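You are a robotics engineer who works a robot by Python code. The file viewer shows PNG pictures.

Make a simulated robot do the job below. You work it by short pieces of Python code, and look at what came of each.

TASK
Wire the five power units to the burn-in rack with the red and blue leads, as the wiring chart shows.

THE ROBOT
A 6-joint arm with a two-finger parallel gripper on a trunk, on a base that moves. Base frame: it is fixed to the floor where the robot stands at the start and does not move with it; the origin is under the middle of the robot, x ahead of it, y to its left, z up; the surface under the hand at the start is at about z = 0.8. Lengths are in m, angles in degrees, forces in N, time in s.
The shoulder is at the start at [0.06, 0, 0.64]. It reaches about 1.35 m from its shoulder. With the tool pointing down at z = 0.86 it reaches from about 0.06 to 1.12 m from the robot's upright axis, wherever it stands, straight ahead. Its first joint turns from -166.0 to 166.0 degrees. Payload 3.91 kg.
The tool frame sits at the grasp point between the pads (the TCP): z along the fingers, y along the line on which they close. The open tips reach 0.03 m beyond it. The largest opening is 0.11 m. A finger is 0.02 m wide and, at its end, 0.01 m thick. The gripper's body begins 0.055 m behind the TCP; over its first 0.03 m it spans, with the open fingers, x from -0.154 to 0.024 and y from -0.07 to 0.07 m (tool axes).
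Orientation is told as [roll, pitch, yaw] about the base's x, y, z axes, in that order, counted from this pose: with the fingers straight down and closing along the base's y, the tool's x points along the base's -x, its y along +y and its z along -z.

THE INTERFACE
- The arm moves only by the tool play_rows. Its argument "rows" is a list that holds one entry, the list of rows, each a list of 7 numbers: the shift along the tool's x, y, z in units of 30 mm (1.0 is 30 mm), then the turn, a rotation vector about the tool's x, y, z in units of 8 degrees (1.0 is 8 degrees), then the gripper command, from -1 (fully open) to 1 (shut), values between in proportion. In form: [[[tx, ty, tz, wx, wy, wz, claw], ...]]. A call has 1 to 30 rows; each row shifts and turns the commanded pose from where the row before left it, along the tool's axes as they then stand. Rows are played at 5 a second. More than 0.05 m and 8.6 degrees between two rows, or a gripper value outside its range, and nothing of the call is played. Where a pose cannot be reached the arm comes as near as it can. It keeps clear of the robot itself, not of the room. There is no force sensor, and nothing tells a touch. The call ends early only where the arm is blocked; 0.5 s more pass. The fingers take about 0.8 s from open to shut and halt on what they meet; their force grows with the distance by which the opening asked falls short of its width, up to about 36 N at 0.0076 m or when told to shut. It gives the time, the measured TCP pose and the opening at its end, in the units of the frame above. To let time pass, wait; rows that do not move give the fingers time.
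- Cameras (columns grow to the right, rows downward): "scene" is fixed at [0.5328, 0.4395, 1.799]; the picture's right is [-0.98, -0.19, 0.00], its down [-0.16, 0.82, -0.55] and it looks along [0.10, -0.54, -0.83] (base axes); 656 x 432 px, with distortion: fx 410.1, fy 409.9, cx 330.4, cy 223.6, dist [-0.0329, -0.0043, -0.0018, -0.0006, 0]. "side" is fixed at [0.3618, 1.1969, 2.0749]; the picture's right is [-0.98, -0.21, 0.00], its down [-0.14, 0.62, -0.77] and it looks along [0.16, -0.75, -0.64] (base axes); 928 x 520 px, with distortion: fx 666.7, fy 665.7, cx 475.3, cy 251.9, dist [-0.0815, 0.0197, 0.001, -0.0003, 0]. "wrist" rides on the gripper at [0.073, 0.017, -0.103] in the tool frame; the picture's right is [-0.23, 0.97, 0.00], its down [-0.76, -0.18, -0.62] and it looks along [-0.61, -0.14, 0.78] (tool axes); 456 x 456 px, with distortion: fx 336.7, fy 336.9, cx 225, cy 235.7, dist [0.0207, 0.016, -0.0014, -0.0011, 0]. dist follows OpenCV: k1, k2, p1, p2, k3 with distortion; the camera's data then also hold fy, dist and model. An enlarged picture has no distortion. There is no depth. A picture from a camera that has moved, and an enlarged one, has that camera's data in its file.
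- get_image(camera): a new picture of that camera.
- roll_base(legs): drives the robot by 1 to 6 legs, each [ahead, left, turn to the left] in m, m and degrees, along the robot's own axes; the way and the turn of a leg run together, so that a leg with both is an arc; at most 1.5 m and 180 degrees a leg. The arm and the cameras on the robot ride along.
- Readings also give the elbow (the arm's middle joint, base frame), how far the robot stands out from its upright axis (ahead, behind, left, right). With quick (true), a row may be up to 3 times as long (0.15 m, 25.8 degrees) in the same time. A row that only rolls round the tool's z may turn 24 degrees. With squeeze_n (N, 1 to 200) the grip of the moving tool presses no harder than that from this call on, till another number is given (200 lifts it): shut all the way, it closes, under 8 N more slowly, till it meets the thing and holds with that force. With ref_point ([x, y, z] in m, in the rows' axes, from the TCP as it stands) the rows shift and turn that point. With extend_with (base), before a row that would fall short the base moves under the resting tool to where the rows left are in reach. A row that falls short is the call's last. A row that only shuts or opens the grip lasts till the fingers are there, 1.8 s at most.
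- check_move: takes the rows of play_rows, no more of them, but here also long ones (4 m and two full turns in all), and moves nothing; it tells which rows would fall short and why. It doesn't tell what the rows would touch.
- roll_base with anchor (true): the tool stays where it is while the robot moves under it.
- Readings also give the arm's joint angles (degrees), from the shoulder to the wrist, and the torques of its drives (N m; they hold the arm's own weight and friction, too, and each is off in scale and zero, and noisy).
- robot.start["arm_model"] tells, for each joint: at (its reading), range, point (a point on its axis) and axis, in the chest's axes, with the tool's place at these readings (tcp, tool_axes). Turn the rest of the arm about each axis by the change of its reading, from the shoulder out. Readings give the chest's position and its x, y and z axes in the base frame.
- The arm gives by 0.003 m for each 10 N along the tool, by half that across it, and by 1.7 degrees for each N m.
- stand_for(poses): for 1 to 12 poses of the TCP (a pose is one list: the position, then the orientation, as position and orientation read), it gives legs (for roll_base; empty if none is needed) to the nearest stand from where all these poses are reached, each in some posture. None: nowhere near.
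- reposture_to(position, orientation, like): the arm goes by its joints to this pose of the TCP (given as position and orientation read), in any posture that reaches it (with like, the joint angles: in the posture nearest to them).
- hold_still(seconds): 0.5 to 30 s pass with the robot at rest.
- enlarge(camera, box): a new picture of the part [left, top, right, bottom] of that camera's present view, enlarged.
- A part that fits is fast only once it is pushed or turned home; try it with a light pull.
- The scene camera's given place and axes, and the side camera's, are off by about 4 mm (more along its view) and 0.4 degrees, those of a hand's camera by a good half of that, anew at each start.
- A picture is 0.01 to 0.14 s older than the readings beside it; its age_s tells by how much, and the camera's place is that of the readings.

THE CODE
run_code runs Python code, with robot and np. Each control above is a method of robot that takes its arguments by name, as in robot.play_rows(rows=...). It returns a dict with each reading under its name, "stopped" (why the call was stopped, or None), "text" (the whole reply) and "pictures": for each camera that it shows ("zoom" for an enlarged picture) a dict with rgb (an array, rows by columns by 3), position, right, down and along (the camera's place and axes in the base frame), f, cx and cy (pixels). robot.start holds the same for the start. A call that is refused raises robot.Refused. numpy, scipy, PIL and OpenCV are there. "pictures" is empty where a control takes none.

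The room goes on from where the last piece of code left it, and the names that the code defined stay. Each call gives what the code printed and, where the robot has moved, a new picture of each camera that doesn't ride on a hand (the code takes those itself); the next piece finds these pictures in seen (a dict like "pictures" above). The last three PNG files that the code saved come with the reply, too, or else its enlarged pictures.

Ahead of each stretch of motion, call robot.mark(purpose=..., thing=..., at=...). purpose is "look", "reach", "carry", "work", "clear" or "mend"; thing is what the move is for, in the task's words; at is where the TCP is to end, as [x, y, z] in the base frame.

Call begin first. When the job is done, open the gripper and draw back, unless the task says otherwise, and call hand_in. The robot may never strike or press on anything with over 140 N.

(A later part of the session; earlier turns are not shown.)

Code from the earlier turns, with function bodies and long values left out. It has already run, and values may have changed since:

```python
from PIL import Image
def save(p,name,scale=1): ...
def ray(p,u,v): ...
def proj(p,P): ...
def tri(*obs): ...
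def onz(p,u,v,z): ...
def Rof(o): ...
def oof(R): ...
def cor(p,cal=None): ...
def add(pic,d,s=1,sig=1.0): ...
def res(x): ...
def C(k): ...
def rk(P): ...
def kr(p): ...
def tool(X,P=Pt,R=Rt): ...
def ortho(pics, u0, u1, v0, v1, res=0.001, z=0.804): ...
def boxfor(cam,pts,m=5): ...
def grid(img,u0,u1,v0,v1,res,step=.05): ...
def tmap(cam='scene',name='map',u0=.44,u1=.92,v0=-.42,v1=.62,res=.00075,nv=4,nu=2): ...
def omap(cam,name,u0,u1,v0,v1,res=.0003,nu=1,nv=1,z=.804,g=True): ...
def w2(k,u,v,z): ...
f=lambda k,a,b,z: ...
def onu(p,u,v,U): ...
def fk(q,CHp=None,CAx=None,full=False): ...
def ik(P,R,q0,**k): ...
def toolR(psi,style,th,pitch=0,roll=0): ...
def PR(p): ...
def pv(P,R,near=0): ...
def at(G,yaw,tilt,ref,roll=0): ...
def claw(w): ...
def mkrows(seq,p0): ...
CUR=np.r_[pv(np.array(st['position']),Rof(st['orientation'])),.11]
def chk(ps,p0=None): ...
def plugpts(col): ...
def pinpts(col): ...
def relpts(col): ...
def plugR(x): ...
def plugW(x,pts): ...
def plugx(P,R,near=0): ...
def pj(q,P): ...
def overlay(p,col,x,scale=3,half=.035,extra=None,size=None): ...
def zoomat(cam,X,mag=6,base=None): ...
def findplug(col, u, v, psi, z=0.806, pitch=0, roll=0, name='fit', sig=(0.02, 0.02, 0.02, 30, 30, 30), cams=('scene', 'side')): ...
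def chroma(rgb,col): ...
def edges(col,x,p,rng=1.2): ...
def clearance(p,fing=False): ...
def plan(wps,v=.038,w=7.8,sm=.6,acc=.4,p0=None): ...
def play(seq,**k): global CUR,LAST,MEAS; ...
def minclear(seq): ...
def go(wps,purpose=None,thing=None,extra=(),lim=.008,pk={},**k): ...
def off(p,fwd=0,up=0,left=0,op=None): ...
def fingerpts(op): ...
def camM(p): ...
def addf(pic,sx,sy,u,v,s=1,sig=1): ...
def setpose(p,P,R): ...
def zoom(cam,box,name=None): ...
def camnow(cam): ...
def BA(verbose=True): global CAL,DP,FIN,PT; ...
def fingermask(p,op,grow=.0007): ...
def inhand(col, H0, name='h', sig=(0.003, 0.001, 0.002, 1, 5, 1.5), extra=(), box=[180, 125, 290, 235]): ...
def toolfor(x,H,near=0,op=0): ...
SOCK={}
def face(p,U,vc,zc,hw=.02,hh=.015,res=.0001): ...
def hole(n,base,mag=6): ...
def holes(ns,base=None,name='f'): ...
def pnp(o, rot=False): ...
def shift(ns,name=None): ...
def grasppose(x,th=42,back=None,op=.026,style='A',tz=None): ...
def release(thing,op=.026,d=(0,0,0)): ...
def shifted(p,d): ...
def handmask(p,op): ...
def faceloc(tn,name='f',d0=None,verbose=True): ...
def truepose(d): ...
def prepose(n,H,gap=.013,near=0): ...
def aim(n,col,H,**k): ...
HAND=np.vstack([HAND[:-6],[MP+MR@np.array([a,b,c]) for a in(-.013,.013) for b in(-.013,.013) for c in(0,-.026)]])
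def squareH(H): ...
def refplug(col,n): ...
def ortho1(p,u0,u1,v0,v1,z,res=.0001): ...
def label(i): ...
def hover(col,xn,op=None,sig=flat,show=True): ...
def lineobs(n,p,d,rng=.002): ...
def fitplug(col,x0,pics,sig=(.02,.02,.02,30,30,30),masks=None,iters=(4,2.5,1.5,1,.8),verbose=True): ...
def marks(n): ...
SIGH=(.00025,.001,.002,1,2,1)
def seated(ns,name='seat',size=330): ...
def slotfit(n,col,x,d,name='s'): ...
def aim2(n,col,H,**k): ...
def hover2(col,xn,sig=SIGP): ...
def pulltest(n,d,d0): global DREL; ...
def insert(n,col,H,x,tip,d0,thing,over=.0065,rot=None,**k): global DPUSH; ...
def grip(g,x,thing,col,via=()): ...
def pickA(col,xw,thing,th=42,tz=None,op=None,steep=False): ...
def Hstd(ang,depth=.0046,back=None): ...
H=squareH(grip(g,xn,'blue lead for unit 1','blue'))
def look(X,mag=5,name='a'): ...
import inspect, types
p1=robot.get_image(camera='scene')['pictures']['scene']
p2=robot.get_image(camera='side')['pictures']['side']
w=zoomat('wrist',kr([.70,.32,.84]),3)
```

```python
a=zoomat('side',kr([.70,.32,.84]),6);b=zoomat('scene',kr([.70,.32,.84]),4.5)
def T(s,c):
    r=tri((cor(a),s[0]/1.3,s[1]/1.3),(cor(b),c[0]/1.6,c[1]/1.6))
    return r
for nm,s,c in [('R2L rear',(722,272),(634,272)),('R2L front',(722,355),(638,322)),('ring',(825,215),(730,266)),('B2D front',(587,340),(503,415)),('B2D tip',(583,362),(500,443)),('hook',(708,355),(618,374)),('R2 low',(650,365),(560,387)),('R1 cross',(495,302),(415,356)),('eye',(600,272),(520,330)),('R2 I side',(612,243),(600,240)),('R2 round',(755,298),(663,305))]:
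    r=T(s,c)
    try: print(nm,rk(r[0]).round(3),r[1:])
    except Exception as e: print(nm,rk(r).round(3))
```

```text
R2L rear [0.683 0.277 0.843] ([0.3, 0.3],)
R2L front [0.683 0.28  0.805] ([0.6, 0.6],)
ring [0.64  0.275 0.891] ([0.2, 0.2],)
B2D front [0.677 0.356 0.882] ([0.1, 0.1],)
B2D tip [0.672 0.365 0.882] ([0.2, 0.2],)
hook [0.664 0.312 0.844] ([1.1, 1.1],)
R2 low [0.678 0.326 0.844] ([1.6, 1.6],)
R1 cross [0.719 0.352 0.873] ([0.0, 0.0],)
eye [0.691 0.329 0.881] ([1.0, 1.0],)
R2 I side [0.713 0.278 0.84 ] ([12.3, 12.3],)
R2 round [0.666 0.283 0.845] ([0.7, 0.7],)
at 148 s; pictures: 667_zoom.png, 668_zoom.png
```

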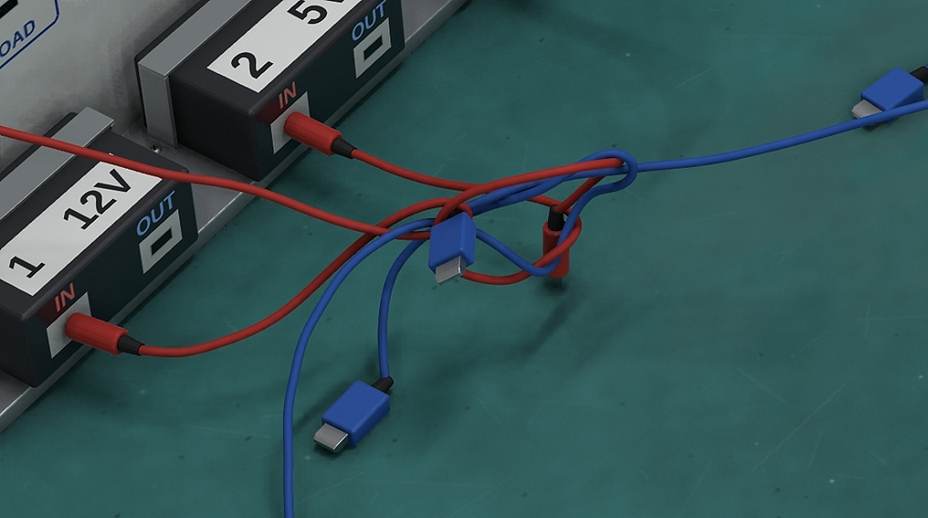

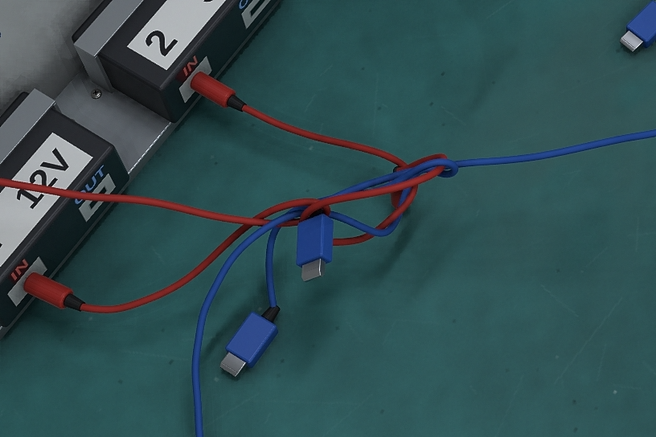

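```python
H2,x,im=inhand('blue',H,name='h');print(H, LAST['opening'])
pre=prepose('L3',H,gap=.0135);print(pre,clearance(pre))
wps=[[.43,-.02,1.035,-58,28,0,0],[.58,-.065,1.04,-40,33,0,0],[.72,-.03,1.02,-15,39,0,0],off(pre,-.04,.008),pre]
seq=plan(wps,v=.03,w=8.3,sm=1.2);print(minclear(seq),len(seq))
for s in seq:
    P,R=PR(s);rear=rk(P+R@(H[0]-H[1][:,0]*.035));print(s[:5].round(3),rear.round(3),np.linalg.norm(rear-[.64,.275,.81]).round(3),np.linalg.norm(rear-[.64,.275,.89]).round(3))
```

```text
blue [  0.3467   0.0065   0.9999 -67.8095 -16.3997   0.3084] n [59] med 0.09
in tool [-0.0083  0.      0.0371] axis [-0.7501  0.0032  0.6613] tilt 41.4
(array([-0.0082,  0.    ,  0.0366]), array([[-0.7547,  0.    , -0.6561],
       [ 0.    ,  1.    ,  0.    ],
       [ 0.6561,  0.    , -0.7547]])) 0.0167
[ 0.8561  0.0746  0.9509  0.     41.      0.      0.    ] {'table': 0.1661946215011758, 'wall': 0.4026, 'units': 0.10919462150117587, 'rack': 0.05010135328585563, 'chart': 0.02919476983955664}
({'table': 0.166, 'wall': 0.225, 'units': 0.109, 'rack': 0.05, 'chart': 0.029}, {'table': 0.1217, 'units': 0.0647, 'rack': 0.0157}) 22
[  0.348   0.023   1.031 -66.889  25.333] [0.344 0.032 1.01 ] 0.432 0.401
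[  0.369   0.012   1.032 -64.663  26.   ] [0.364 0.021 1.011] 0.425 0.394
[  0.394  -0.001   1.033 -61.847  26.84 ] [0.39  0.008 1.013] 0.418 0.386
[  0.42   -0.013   1.034 -58.934  27.696] [ 0.415 -0.005  1.014] 0.413 0.379
[  0.447  -0.024   1.035 -55.86   28.579] [ 0.442 -0.016  1.015] 0.407 0.373
[  0.474  -0.033   1.036 -52.643  29.484] [ 0.469 -0.026  1.016] 0.402 0.368
[  0.502  -0.041   1.037 -49.345  30.403] [ 0.496 -0.035  1.016] 0.399 0.364
[  0.53   -0.049   1.038 -45.962  31.336] [ 0.524 -0.043  1.017] 0.397 0.362
[  0.558  -0.055   1.038 -42.327  32.317] [ 0.552 -0.05   1.017] 0.395 0.36
[  0.587  -0.057   1.037 -38.187  33.386] [ 0.581 -0.053  1.016] 0.391 0.356
[  0.615  -0.055   1.034 -33.557  34.534] [ 0.609 -0.051  1.013] 0.385 0.349
[  0.643  -0.049   1.031 -28.696  35.709] [ 0.637 -0.046  1.009] 0.377 0.342
[  0.671  -0.042   1.027 -23.812  36.871] [ 0.665 -0.039  1.005] 0.37 0.335
[  0.698  -0.032   1.021 -19.104  37.951] [ 0.692 -0.03   0.999] 0.363 0.329
[  0.722  -0.019   1.014 -14.902  38.824] [ 0.717 -0.018  0.992] 0.353 0.319
[  0.743  -0.003   1.004 -11.424  39.429] [ 0.738 -0.002  0.982] 0.34 0.307
[ 0.762  0.016  0.993 -8.435 39.868] [0.757 0.017 0.971] 0.326 0.295
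[ 0.781  0.035  0.982 -5.655 40.245] [0.776 0.036 0.96 ] 0.313 0.284
[ 0.801  0.053  0.971 -3.12  40.584] [0.796 0.053 0.949] 0.304 0.277
[ 0.824  0.066  0.961 -1.212 40.838] [0.819 0.066 0.939] 0.304 0.279
[ 0.845  0.072  0.954 -0.319 40.957] [0.84  0.072 0.932] 0.31 0.288
[ 0.856  0.075  0.951  0.    41.   ] [0.851 0.075 0.929] 0.314 0.294
at 148 s; pictures: h.png
```

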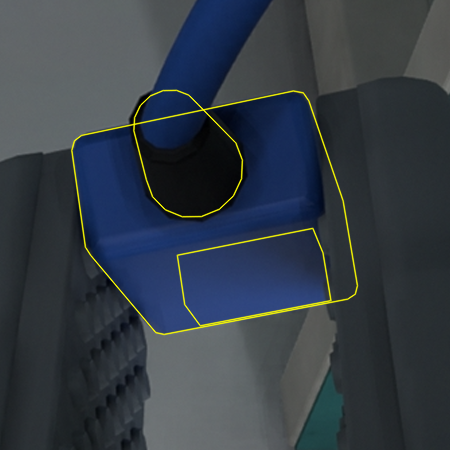

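```python
H=squareH(H2);pre=prepose('L3',H,gap=.0135)
wps=[[.44,.0,1.03,-58,28,0,0],[.58,-.05,1.035,-40,33,0,0],[.72,-.025,1.02,-15,39,0,0],off(pre,-.04,.008),pre]
go(wps,'carry','blue lead to the 12V load socket',v=.028,w=8.3,sm=1.2)
H,x,tip,d,o=aim2('L3','blue',H)
look([.72,.30,.82],mag=4.5,name='k')
```

```text
23 rows {'table': 0.165, 'wall': 0.24, 'units': 0.108, 'rack': 0.051, 'chart': 0.031} {'table': 0.1219, 'units': 0.0649, 'rack': 0.0161}
t 154.4 meas [ 0.8528  0.0756  0.9503  0.2205 41.5     0.    ] err mm [-2.7  1.  -0.8] deg [0.22 0.1  0.  ] open 0.0167 q [16.0, 7.4, 0.0, 99.6, -5.5, 31.6, 8.0]
hand shift mm [-2.95  1.68 -1.57] deg [ 0.01 -0.43  0.29] {'S3': 55, 'L3': 23, 'S4': 66} med 0.35
blue [ 0.8863  0.0746  0.929  -0.0611  2.345   0.4381] n [59] med 0.47
in tool [-0.0085 -0.      0.0369] axis [-0.7765 -0.0011  0.6301] tilt 39.1
plug [0.8833 0.0764 0.9277 0.2309 2.779  0.4524] tip-socket mm [-7.52  1.87 -0.6 ]
socket off model mm [0.   0.05 0.1 ] score 1098
tip-hole [-7.52  1.82 -0.7 ]
at 154 s; pictures: scene, side, s.png, k1.png, k2.png
```

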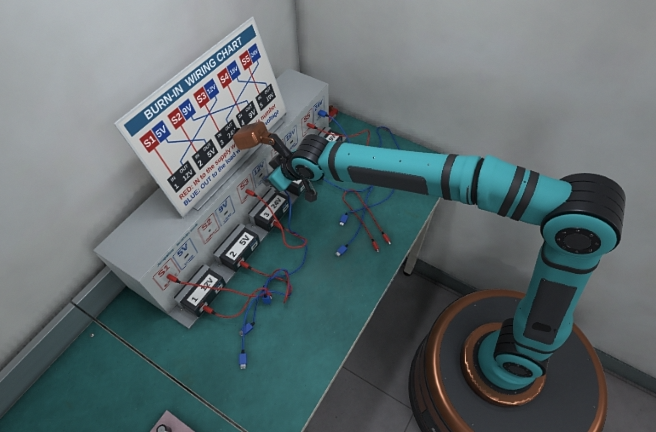

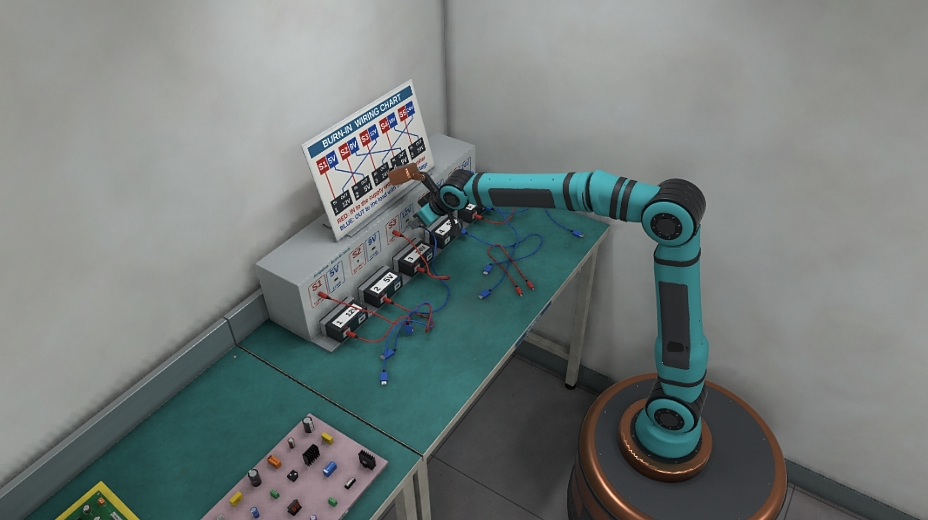

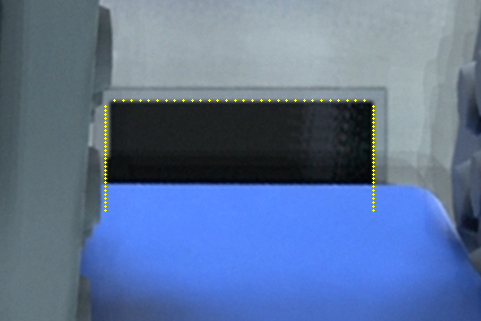

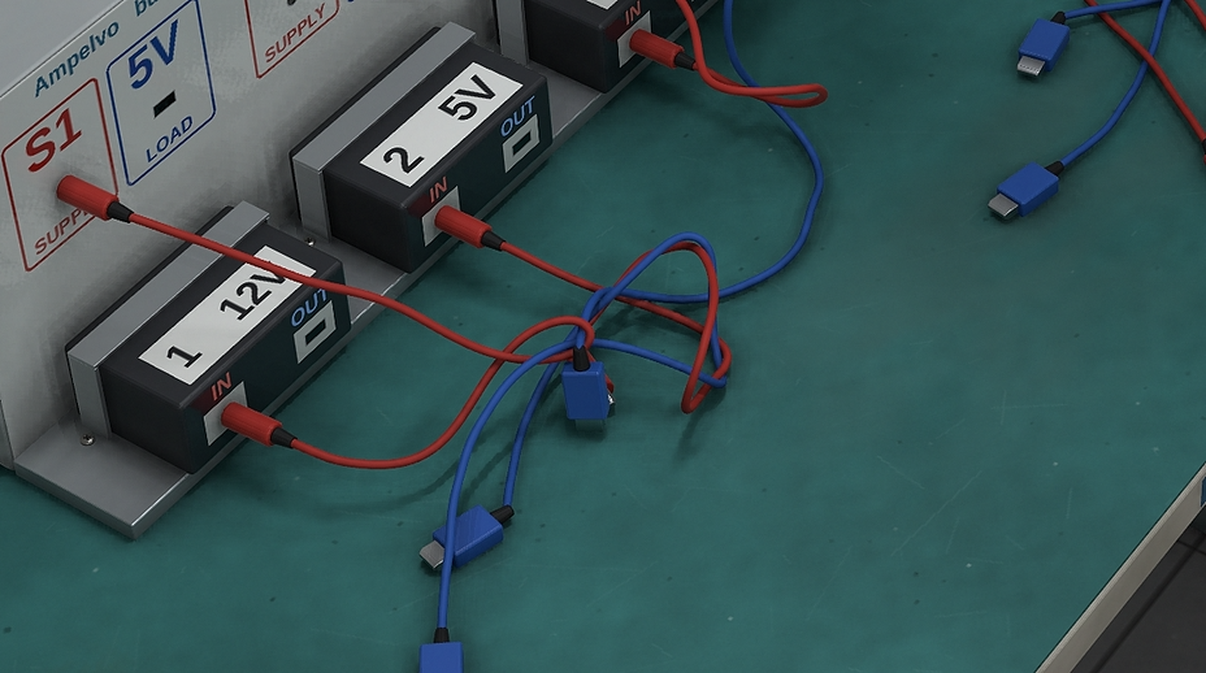

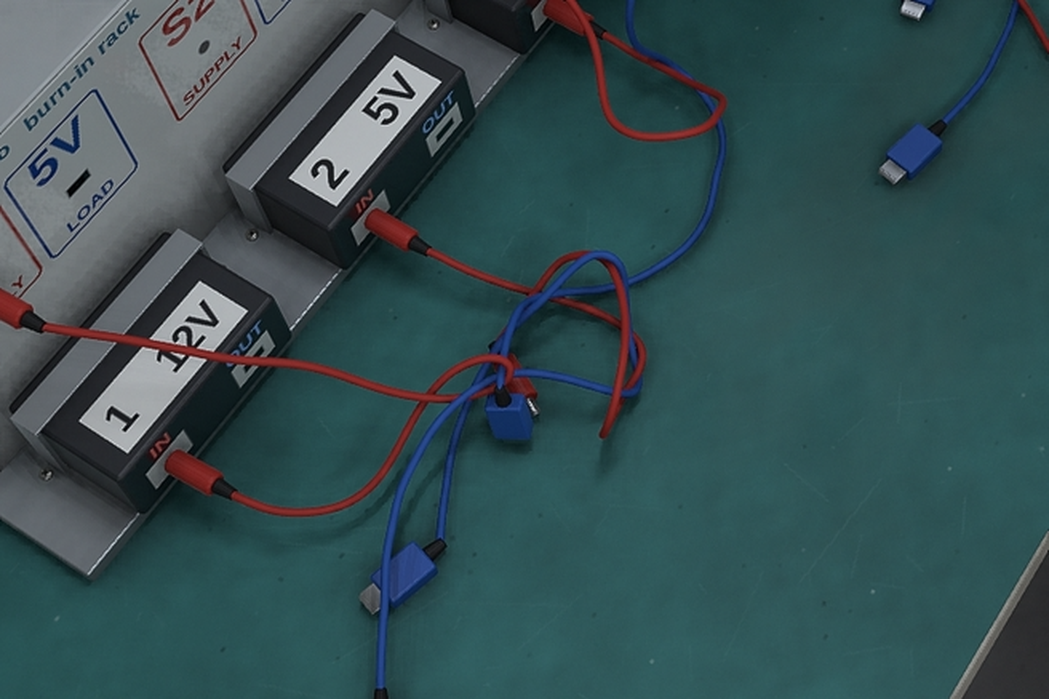

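```python
im=Image.open('h.png');im.resize((900,900)).save('h2.png')
print(SIGH)
H3,x3,_=inhand('blue',H2,name='h3',sig=SIGH)
H4,x4,_=inhand('blue',H2,name='h4',sig=SIGH,extra=('side',))
```

```text
(0.00025, 0.001, 0.002, 1, 2, 1)
blue [ 0.8863  0.0746  0.929  -0.1225  2.1739  0.5091] n [60] med 0.32
in tool [-0.0085  0.      0.0369] axis [-0.7747 -0.0021  0.6324] tilt 39.2
blue [0.8863 0.0746 0.929  0.0247 2.4021 0.6032] n [60, 3] med 0.47
in tool [-0.0085 -0.      0.0369] axis [-0.7772  0.0004  0.6293] tilt 39.0
at 154 s; pictures: h2.png, h3.png, h4.png
```

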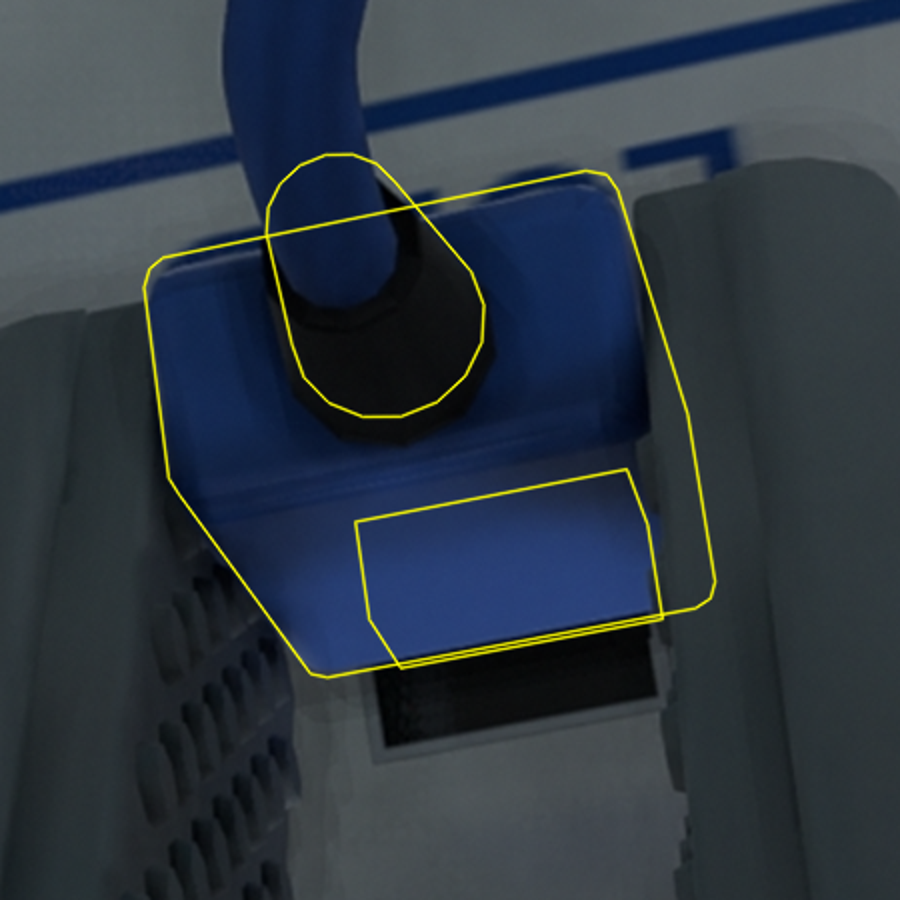

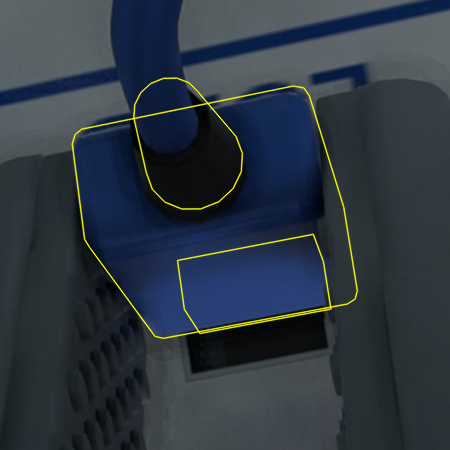

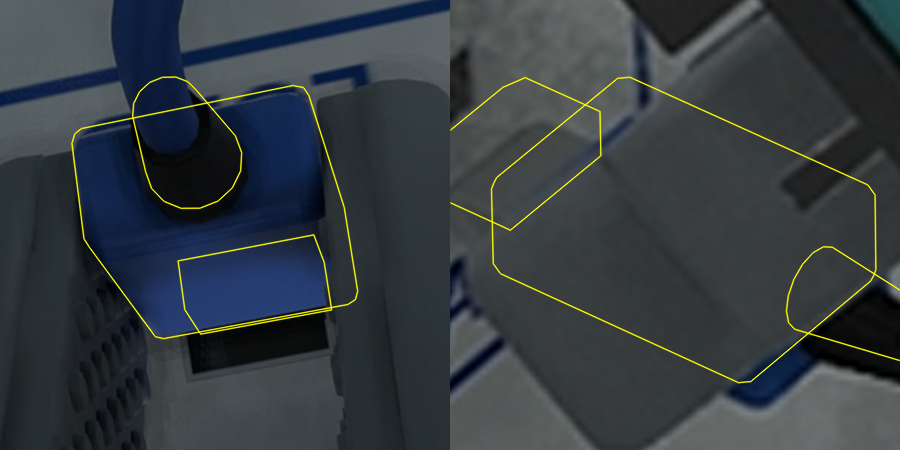

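```python
H=H2;P,R=truepose(d);x=plugx(P+R@H[0],R@H[1]);tip=rk(plugW(x,[[.009,0,0]])[0]);print(x,((tip-o-SOCK['L3'])*1e3).round(2))
ok=insert('L3','blue',H,x,tip-o,d,'blue plug into the 12V load socket');print(ok)
look([.71,.34,.82],mag=6,name='k')
```

```text
[0.8833 0.0765 0.9274 0.4754 0.4341 0.2671] [-7.48  1.9  -1.37]
t 155.9 meas [ 0.8674  0.0732  0.9513  0.2514 40.9002  0.1512] err mm [-4.6  0.5 -1.1] deg [ 0.25 -0.5   0.15] open 0.0167 q [16.4, 8.8, 0.0, 97.4, -4.6, 32.8, 6.9]
lag 1.6 torque -2.99 before -1.04
t 156.7 meas [ 0.8692  0.0735  0.9526  0.2854 40.5     0.076 ] err mm [-9.3  0.8  0.2] deg [ 0.29 -0.9   0.08] open 0.0167 q [16.3, 9.3, 0.0, 96.8, -4.5, 33.4, 6.9]
torque -5.61
hand shift mm [-9.67  1.2  -0.5 ] deg [0.23 0.74 0.7 ] {'S3': 50, 'L3': 26, 'S4': 54} med 0.27
blue [ 0.9093  0.0728  0.9301 -0.0366  0.1251  0.0038] n [58] med 0.09
in tool [-0.0083  0.0001  0.0371] axis [-0.7516 -0.0006  0.6597] tilt 41.3
plug [ 0.8996  0.0743  0.9292  0.6596 -0.6177  0.2386] tip-socket mm [ 8.84 -0.17  0.4 ]
gap at push 0.2
t 157.3 meas [ 0.8689  0.0735  0.9521  0.2866 41.4     0.075 ] err mm [-1.5  1.1 -0.9] deg [0.29 0.   0.08] open 0.0167 q [16.3, 8.9, 0.0, 97.4, -4.7, 32.3, 7.1]
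torque -1.44
hand shift mm [-1.51  1.46 -1.38] deg [0.18 0.19 0.63] {'S3': 55, 'L3': 27, 'S4': 59} med 0.36
hand moved 0.0, held back by 1.4
True
at 157 s; pictures: scene, side, f.png, k1.png, k2.png
```

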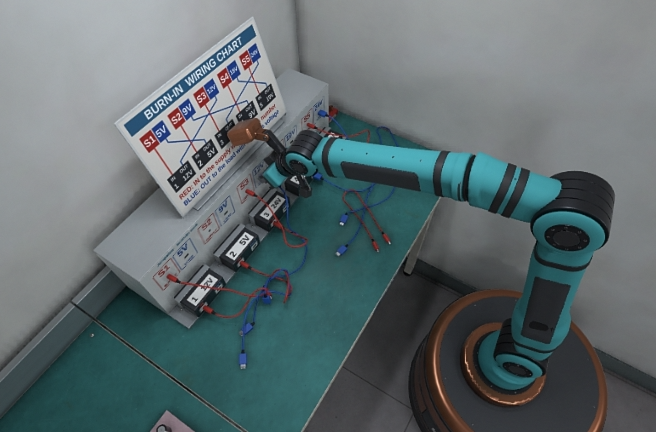

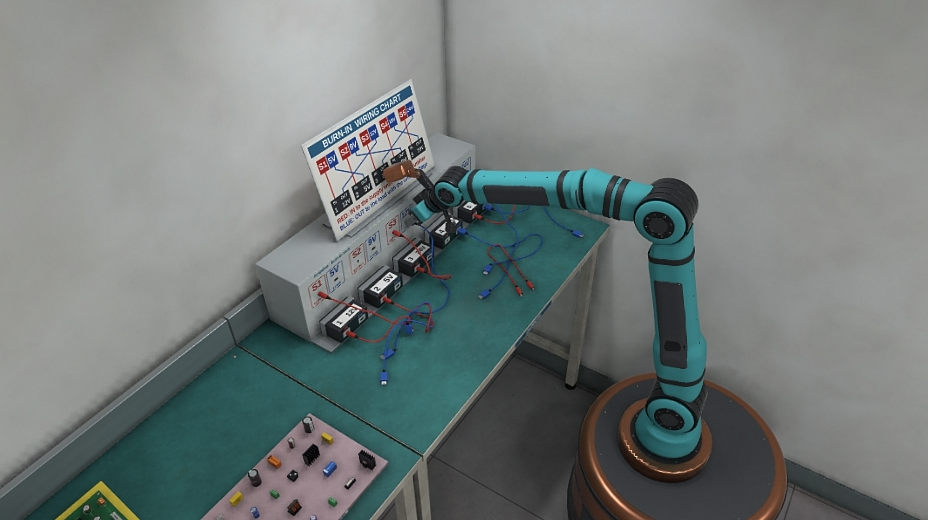

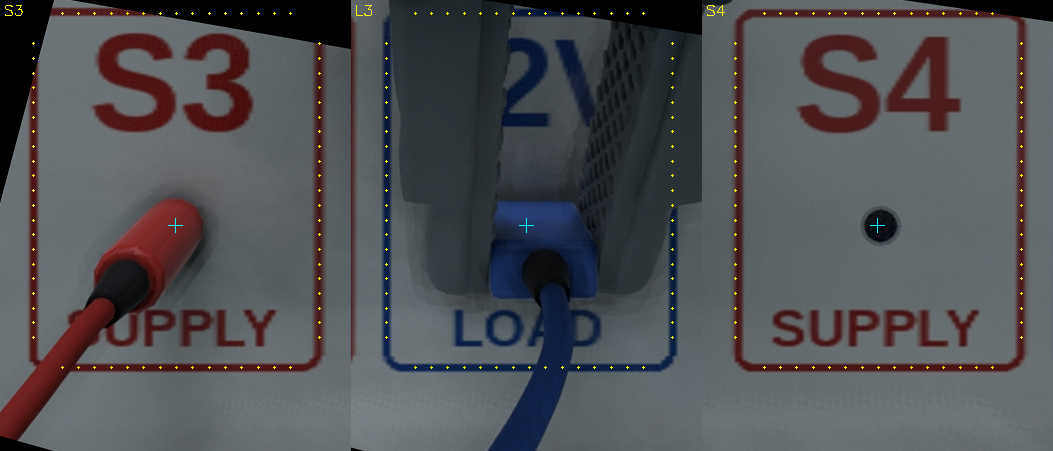

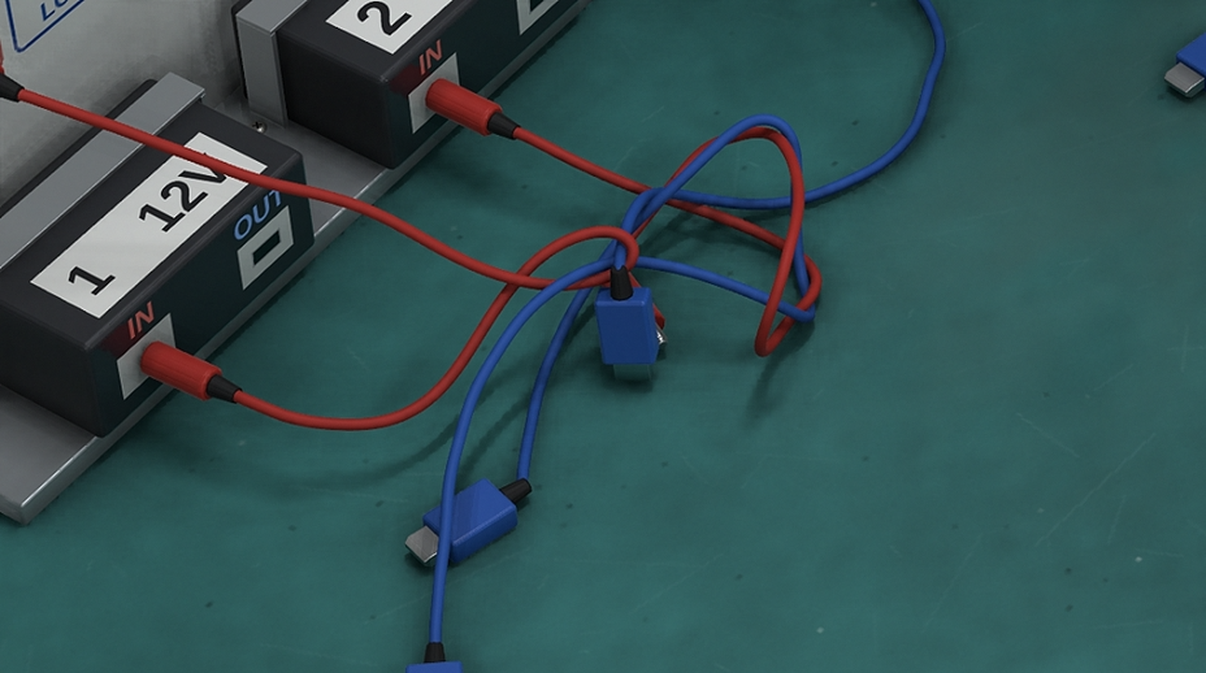

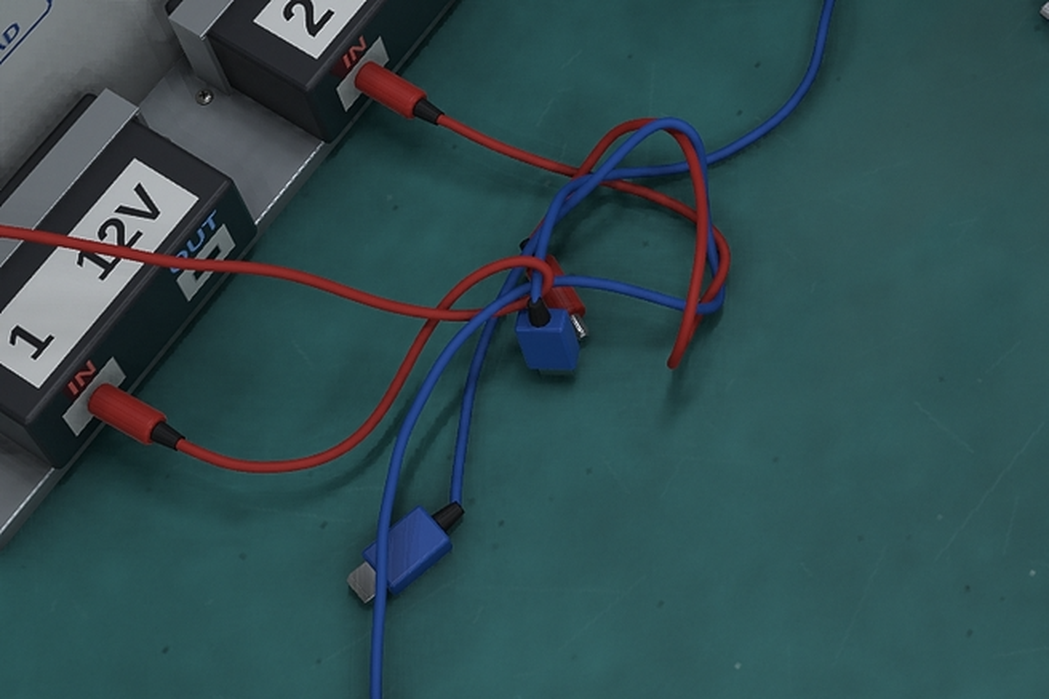

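```python
a=zoomat('side',kr([.70,.32,.82]),6);b=zoomat('scene',kr([.70,.32,.82]),6)
Image.fromarray(a['rgb']).crop((290,90,690,400)).resize((1400,1085),Image.LANCZOS).save('k1.png')
Image.fromarray(b['rgb']).crop((130,20,590,400)).resize((1380,1140),Image.LANCZOS).save('k2.png')
```

```text
at 157 s; pictures: k1.png, k2.png
```

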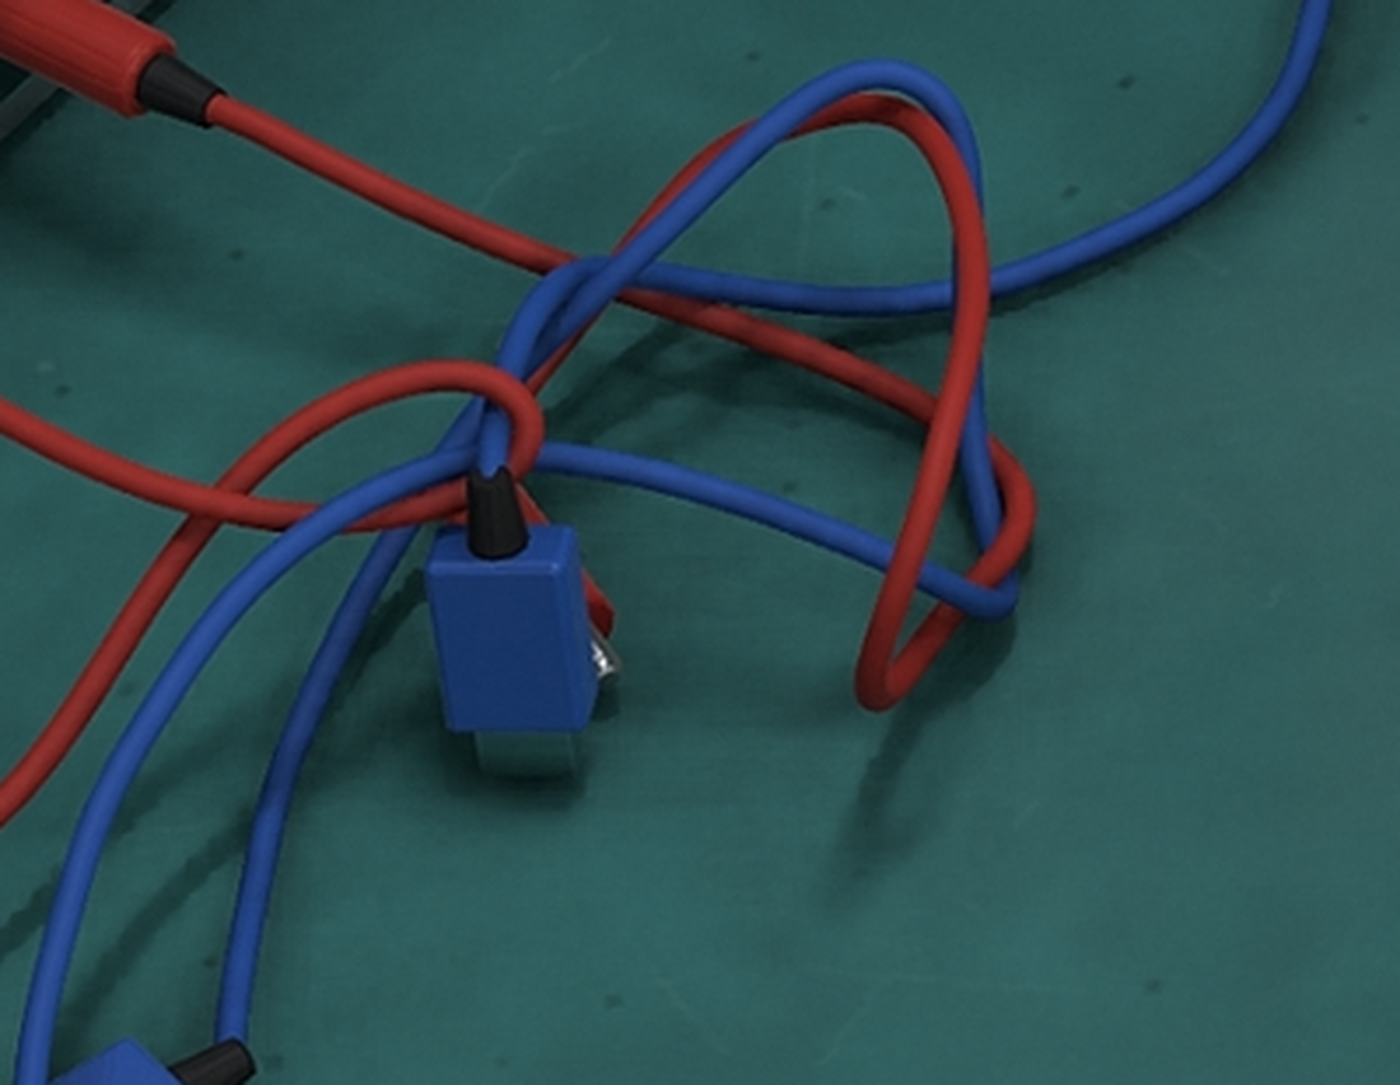

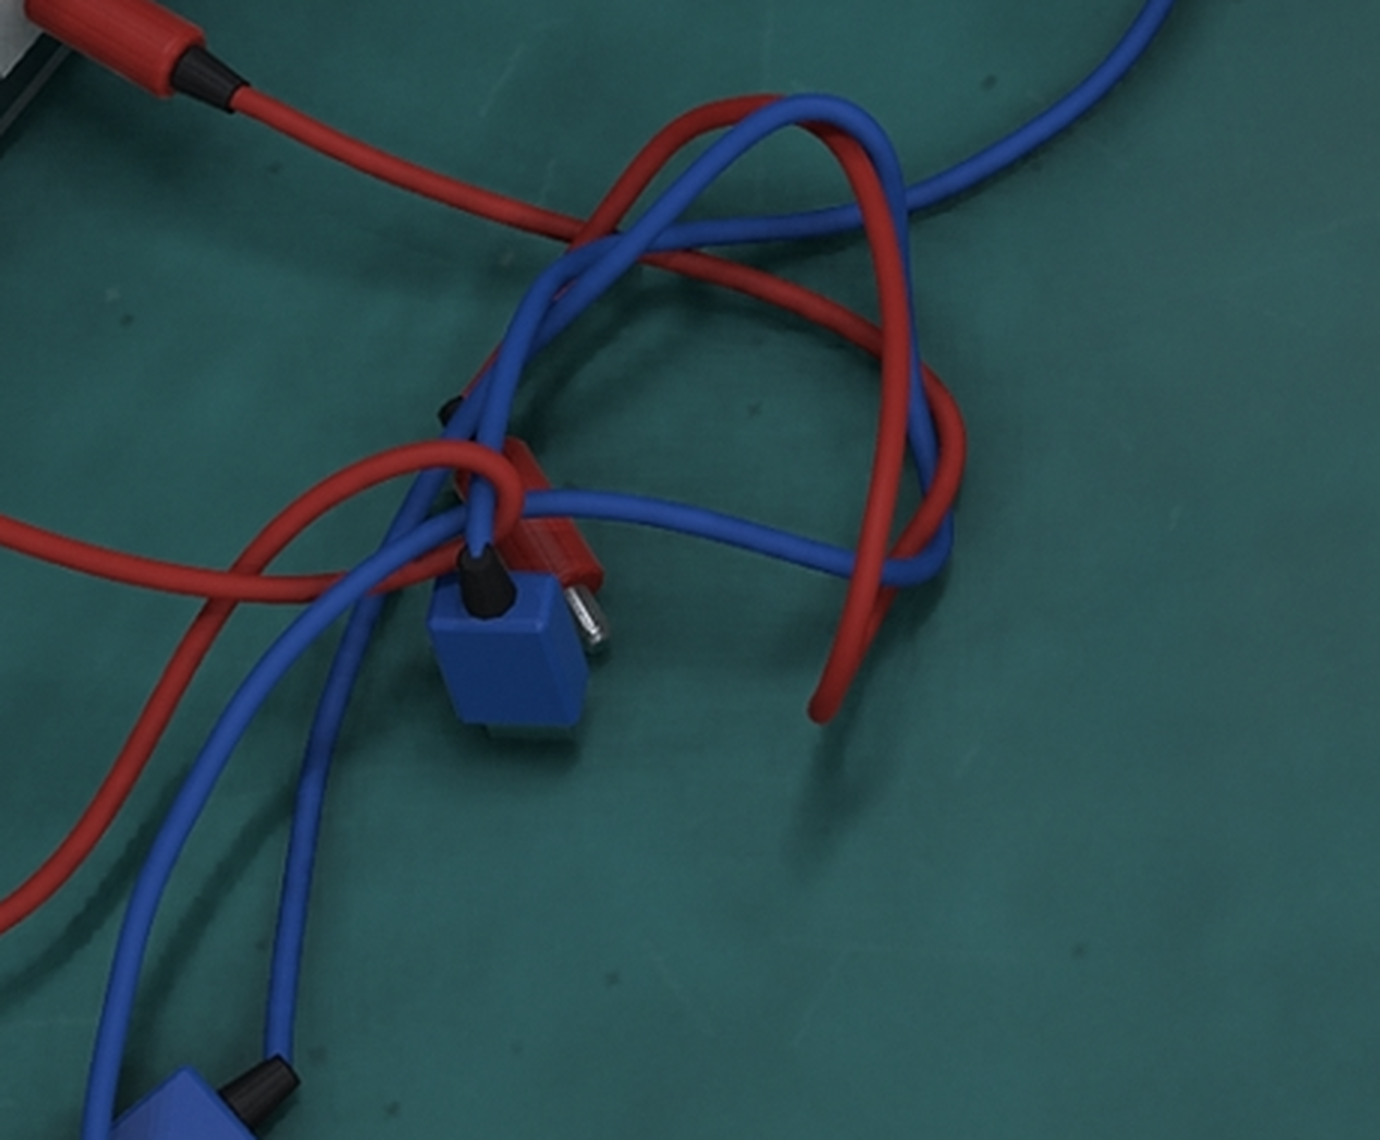

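```python
def T(s,c): 
    X,e=tri((cor(a),290+s[0]/3.5,90+s[1]/3.5),(cor(b),130+c[0]/3,20+c[1]/3));return rk(X).round(3),e
for nm,s,c in [('B2D relief',(490,470),(480,550)),('B2D tip',(527,772),(533,738)),('eye apex',(532,430),(515,495)),('arch blue',(885,70),(820,105)),('arch red',(865,105),(760,105)),('R2 apex',(875,700),(820,712)),('hook',(1005,600),(935,560)),('R2L tip',(608,672),(598,645)),('B2 bend',(580,272),(580,262))]:
    print(nm,T(s,c))
# strands: polylines in both pictures, matched along epipolar lines
from scipy.interpolate import splprep,splev
def curve(pts,n=300):
    t,_=splprep(np.array(pts,float).T,s=0,k=3);return np.array(splev(np.linspace(0,1,n),t)).T
def match(S,Cc,n=40):
    S=curve(S,n);Cc=curve(Cc,400);D=np.zeros((n,400));X=np.zeros((n,400,3))
    A,B=cor(a),cor(b)
    for i,s in enumerate(S):
        for j,c in enumerate(Cc):
            if abs(j/400-i/n)>.2: D[i,j]=99;continue
            x_,e=tri((A,290+s[0]/3.5,90+s[1]/3.5),(B,130+c[0]/3,20+c[1]/3));X[i,j]=rk(x_);D[i,j]=e[0]
    F=D[0].copy();Bk=[]
    jj=np.arange(400)
    for i in range(1,n):
        M=F[None,:]+.004*(jj[:,None]-jj[None,:]-400/n)**2+1e3*(jj[:,None]<jj[None,:]);k=M.argmin(1);Bk.append(k);F=M.min(1)+D[i]
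    j=F.argmin();js=[j]
    for k in Bk[::-1]: j=k[j];js.append(j)
    js=js[::-1];return np.array([X[i,j] for i,j in enumerate(js)])
B1=match([(30,1080),(75,870),(170,680),(310,525),(450,460),(560,455),(760,505),(900,570),(1000,603),(990,520),(968,380),(968,200),(945,110),(885,70),(790,115),(640,260),(540,370),(440,460),(340,630),(270,820),(230,1040)],[(100,1130),(135,940),(220,730),(345,580),(455,520),(570,503),(750,535),(860,565),(935,560),(932,470),(908,350),(895,190),(870,130),(820,105),(740,140),(630,255),(530,345),(440,455),(345,670),(300,850),(280,1055)])
R2=match([(220,105),(400,200),(560,265),(780,340),(930,410),(1022,500),(990,570),(920,650),(875,700),(890,600),(945,440),(975,290),(950,160),(865,105),(740,140),(620,250),(535,390)],[(240,95),(420,180),(580,230),(760,285),(880,345),(953,440),(925,525),(865,640),(820,712),(865,600),(890,440),(890,270),(855,160),(760,105),(670,145),(580,245),(465,400)])
print(B1.round(3));print(R2.round(3))
print(np.linalg.norm(np.diff(B1,axis=0),axis=1).sum(),np.linalg.norm(np.diff(R2,axis=0),axis=1).sum())
```

```text
B2D relief (array([0.709, 0.331, 0.845]), [0.3, 0.3])
B2D tip (array([0.701, 0.338, 0.802]), [0.1, 0.1])
eye apex (array([0.711, 0.321, 0.843]), [0.1, 0.1])
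arch blue (array([0.707, 0.25 , 0.849]), [0.4, 0.4])
arch red (array([0.716, 0.25 , 0.839]), [3.0, 3.0])
R2 apex (array([0.662, 0.318, 0.82 ]), [0.4, 0.4])
hook (array([0.665, 0.287, 0.809]), [0.3, 0.3])
R2L tip (array([0.7  , 0.323, 0.808]), [0.0, 0.0])
B2 bend (array([0.732, 0.281, 0.825]), [1.5, 1.5])
[[0.714 0.419 0.812]
 [0.715 0.414 0.821]
 [0.716 0.408 0.83 ]
 [0.717 0.401 0.837]
 [0.721 0.39  0.837]
 [0.726 0.377 0.836]
 [0.727 0.367 0.838]
 [0.726 0.356 0.839]
 [0.724 0.347 0.842]
 [0.721 0.336 0.841]
 [0.716 0.327 0.841]
 [0.709 0.319 0.837]
 [0.702 0.313 0.834]
 [0.693 0.308 0.831]
 [0.685 0.304 0.828]
 [0.678 0.3   0.823]
 [0.669 0.294 0.814]
 [0.675 0.274 0.792]
 [0.68  0.27  0.802]
 [0.688 0.261 0.804]
 [0.697 0.25  0.803]
 [0.698 0.247 0.815]
 [0.698 0.248 0.831]
 [0.7   0.248 0.844]
 [0.708 0.251 0.85 ]
 [0.713 0.26  0.848]
 [0.717 0.269 0.844]
 [0.719 0.279 0.841]
 [0.724 0.284 0.832]
 [0.729 0.289 0.823]
 [0.733 0.297 0.817]
 [0.734 0.308 0.817]
 [0.732 0.322 0.818]
 [0.731 0.331 0.814]
 [0.729 0.341 0.811]
 [0.725 0.352 0.809]
 [0.722 0.362 0.806]
 [0.716 0.373 0.806]
 [0.714 0.38  0.799]
 [0.709 0.389 0.796]]
[[0.788 0.286 0.829]
 [0.78  0.286 0.828]
 [0.773 0.284 0.826]
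 [0.767 0.283 0.823]
 [0.76  0.281 0.821]
 [0.753 0.278 0.818]
 [0.747 0.276 0.816]
 [0.74  0.273 0.814]
 [0.733 0.271 0.812]
 [0.726 0.268 0.811]
 [0.719 0.266 0.809]
 [0.712 0.264 0.808]
 [0.705 0.262 0.806]
 [0.698 0.261 0.805]
 [0.688 0.262 0.804]
 [0.678 0.266 0.806]
 [0.672 0.273 0.806]
 [0.67  0.284 0.808]
 [0.667 0.295 0.812]
 [0.664 0.308 0.815]
 [0.663 0.317 0.818]
 [0.659 0.32  0.833]
 [0.654 0.321 0.85 ]
 [0.652 0.318 0.859]
 [0.652 0.314 0.864]
 [0.653 0.309 0.867]
 [0.662 0.295 0.861]
 [0.667 0.287 0.861]
 [0.674 0.277 0.86 ]
 [0.687 0.262 0.85 ]
 [0.7   0.253 0.844]
 [0.71  0.25  0.841]
 [0.719 0.25  0.836]
 [0.726 0.253 0.831]
 [0.73  0.26  0.829]
 [0.732 0.266 0.826]
 [0.734 0.272 0.823]
 [0.736 0.277 0.817]
 [0.739 0.281 0.81 ]
 [0.741 0.284 0.801]]
0.4600338789814714 0.3864326874633551
at 157 s; pictures: none, as the robot has not moved
```

```python
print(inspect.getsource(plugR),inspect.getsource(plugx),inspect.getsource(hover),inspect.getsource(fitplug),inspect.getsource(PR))
print(HAND.round(3))
x0=np.r_[.703,.3365,.811,125,-76,0];pics=[zoomat(c,kr([.704,.335,.825])) for c in ('scene','side')]
xD=fitplug('blue',x0,pics,(.01,.01,.01,30,30,30));save(np.hstack([overlay(p,'blue',xD) for p in pics]),'fit.png')
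print(xD,rk(plugR(xD).T).round(3))
```

```text
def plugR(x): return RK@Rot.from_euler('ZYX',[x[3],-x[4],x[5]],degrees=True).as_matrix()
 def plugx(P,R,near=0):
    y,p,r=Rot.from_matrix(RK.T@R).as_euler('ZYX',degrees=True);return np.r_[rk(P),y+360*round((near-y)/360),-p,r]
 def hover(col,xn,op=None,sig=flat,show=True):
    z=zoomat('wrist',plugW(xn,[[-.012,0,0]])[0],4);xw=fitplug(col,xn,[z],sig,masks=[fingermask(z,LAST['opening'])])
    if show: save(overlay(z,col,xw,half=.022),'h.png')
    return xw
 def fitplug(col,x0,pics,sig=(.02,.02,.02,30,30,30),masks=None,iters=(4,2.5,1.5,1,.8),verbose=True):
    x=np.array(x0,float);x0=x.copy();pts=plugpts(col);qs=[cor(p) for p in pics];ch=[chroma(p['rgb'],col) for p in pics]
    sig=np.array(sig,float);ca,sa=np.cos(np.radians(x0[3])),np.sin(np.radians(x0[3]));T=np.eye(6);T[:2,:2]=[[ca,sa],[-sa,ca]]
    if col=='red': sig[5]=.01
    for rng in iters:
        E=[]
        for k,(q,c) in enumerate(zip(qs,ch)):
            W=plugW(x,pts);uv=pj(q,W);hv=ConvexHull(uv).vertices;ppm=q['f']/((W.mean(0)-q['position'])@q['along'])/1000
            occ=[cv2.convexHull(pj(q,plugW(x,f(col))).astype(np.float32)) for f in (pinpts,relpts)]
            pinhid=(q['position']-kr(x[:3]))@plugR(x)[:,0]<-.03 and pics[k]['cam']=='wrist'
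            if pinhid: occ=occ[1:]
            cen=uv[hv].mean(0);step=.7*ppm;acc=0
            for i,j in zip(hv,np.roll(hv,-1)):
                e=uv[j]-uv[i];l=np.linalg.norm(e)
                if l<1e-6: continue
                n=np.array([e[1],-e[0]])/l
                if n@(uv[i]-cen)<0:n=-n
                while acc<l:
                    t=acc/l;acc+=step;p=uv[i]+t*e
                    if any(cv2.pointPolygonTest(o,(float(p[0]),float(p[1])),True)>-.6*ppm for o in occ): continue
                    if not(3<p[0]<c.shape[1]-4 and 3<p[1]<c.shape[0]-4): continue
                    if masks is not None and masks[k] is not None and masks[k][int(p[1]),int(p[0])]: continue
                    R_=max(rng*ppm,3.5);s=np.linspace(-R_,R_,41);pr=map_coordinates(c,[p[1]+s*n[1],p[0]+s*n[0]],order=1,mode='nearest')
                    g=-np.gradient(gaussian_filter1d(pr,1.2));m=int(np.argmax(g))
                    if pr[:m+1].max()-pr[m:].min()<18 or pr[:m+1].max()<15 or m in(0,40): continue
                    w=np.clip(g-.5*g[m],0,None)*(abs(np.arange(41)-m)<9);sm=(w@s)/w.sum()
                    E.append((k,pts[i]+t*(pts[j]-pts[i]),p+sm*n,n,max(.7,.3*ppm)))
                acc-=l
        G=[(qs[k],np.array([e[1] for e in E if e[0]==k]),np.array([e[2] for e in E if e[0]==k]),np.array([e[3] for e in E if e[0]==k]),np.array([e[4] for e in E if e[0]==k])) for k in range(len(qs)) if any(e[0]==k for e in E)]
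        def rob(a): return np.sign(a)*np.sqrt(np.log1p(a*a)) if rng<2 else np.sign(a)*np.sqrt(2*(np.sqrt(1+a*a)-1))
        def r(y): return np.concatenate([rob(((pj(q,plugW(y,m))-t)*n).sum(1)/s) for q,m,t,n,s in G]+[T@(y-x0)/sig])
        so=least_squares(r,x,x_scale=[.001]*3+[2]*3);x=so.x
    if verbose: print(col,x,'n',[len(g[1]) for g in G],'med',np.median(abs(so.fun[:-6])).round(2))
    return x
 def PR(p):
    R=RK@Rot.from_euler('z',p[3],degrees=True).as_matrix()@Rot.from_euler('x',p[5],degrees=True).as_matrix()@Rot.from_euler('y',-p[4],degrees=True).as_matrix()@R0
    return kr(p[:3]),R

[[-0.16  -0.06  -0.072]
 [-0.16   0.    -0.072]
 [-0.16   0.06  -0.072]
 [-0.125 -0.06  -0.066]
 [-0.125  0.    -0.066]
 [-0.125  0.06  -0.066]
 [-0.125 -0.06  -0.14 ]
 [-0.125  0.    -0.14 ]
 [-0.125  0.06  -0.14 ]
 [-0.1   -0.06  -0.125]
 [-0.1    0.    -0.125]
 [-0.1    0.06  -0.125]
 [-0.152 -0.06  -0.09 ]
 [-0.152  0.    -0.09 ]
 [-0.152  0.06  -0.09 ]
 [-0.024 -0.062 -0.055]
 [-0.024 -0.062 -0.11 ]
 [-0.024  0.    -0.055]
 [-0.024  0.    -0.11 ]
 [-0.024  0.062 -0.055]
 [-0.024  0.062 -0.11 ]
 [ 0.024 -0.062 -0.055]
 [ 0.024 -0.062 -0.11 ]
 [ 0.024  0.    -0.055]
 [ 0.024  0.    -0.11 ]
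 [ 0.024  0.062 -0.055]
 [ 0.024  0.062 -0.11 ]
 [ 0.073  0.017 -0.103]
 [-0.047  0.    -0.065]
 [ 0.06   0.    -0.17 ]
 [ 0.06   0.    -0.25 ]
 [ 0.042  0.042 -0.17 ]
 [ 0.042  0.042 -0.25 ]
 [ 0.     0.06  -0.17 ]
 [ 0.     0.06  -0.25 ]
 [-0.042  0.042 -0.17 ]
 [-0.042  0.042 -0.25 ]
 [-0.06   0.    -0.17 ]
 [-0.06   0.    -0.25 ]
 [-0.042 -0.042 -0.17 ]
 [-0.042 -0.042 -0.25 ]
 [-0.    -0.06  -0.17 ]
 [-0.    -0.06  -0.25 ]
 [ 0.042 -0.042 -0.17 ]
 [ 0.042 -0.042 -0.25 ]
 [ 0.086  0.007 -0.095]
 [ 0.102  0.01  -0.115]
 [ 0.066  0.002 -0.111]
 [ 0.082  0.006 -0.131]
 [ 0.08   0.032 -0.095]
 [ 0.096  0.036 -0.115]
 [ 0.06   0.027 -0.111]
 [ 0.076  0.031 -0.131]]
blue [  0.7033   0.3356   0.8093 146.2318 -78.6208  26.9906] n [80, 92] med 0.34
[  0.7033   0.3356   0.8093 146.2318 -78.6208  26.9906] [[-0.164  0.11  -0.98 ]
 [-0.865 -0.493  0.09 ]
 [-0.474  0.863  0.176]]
at 157 s; pictures: fit.png
```

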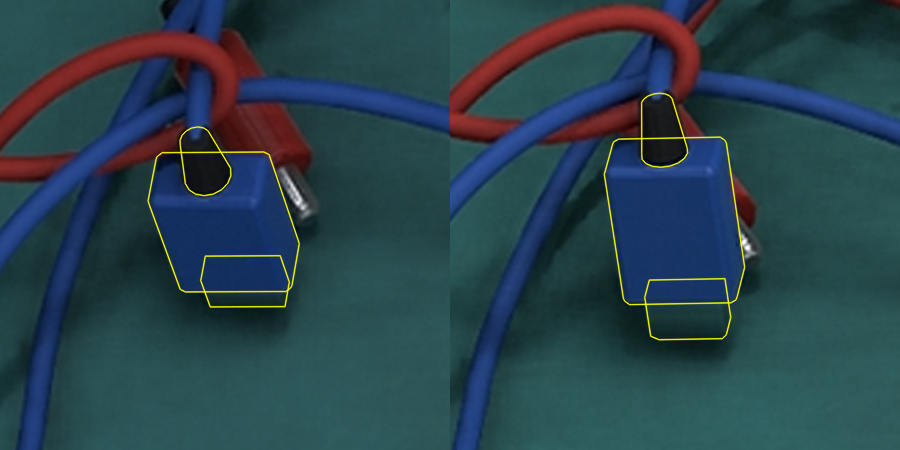

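```python
HD=Hstd(50,.008);g=toolfor(xD,HD,120,.028);print(g,clearance(g),clearance(g,True))
def back(p,d,up=0):
    P,R=PR(p);q=np.array(p,float);q[:3]=rk(P-R[:,2]*d);q[2]+=up;return q
g0=g.copy();g0[5]=g[5]*.6
c=CUR.copy();c[:3]+=DREL;c[6]=.03
h1=back(g0,.028);h2=back(g0,.075);h2[4]=-22
wps=[off(c,-.025,.035),[.76,.14,1.02,20,28,0,.03],[.68,.30,1.0,80,0,0,.028],h2,h1]
seq=plan(wps,p0=c,w=8.3,sm=1.2);print(minclear(seq),len(seq),h1,h2)
print(chk(seq[::2]))
```

```text
[  0.6996   0.3484   0.8444 119.6985 -29.8329   5.1374   0.028 ] {'table': 0.021975816934931447, 'wall': 0.7050189310372618, 'units': 0.06933157487952213, 'rack': 0.1443315748795222, 'chart': 0.13585812972456532} {'table': 0.011392811984549223, 'wall': 0.7051088502220433, 'units': 0.09200035596927814, 'rack': 0.1670003559692782, 'chart': 0.15349420959036686}
({'table': 0.048, 'wall': 0.402, 'units': 0.077, 'rack': 0.045, 'chart': 0.026}, {'table': 0.0364, 'units': 0.0768, 'rack': 0.0102}) 20 [  0.6939   0.3611   0.8687 119.6985 -29.8329   3.0824   0.028 ] [  0.6842   0.3825   0.9094 119.6985 -22.       3.0824   0.028 ]
every row is in reach
at 157 s; pictures: scene, side
```

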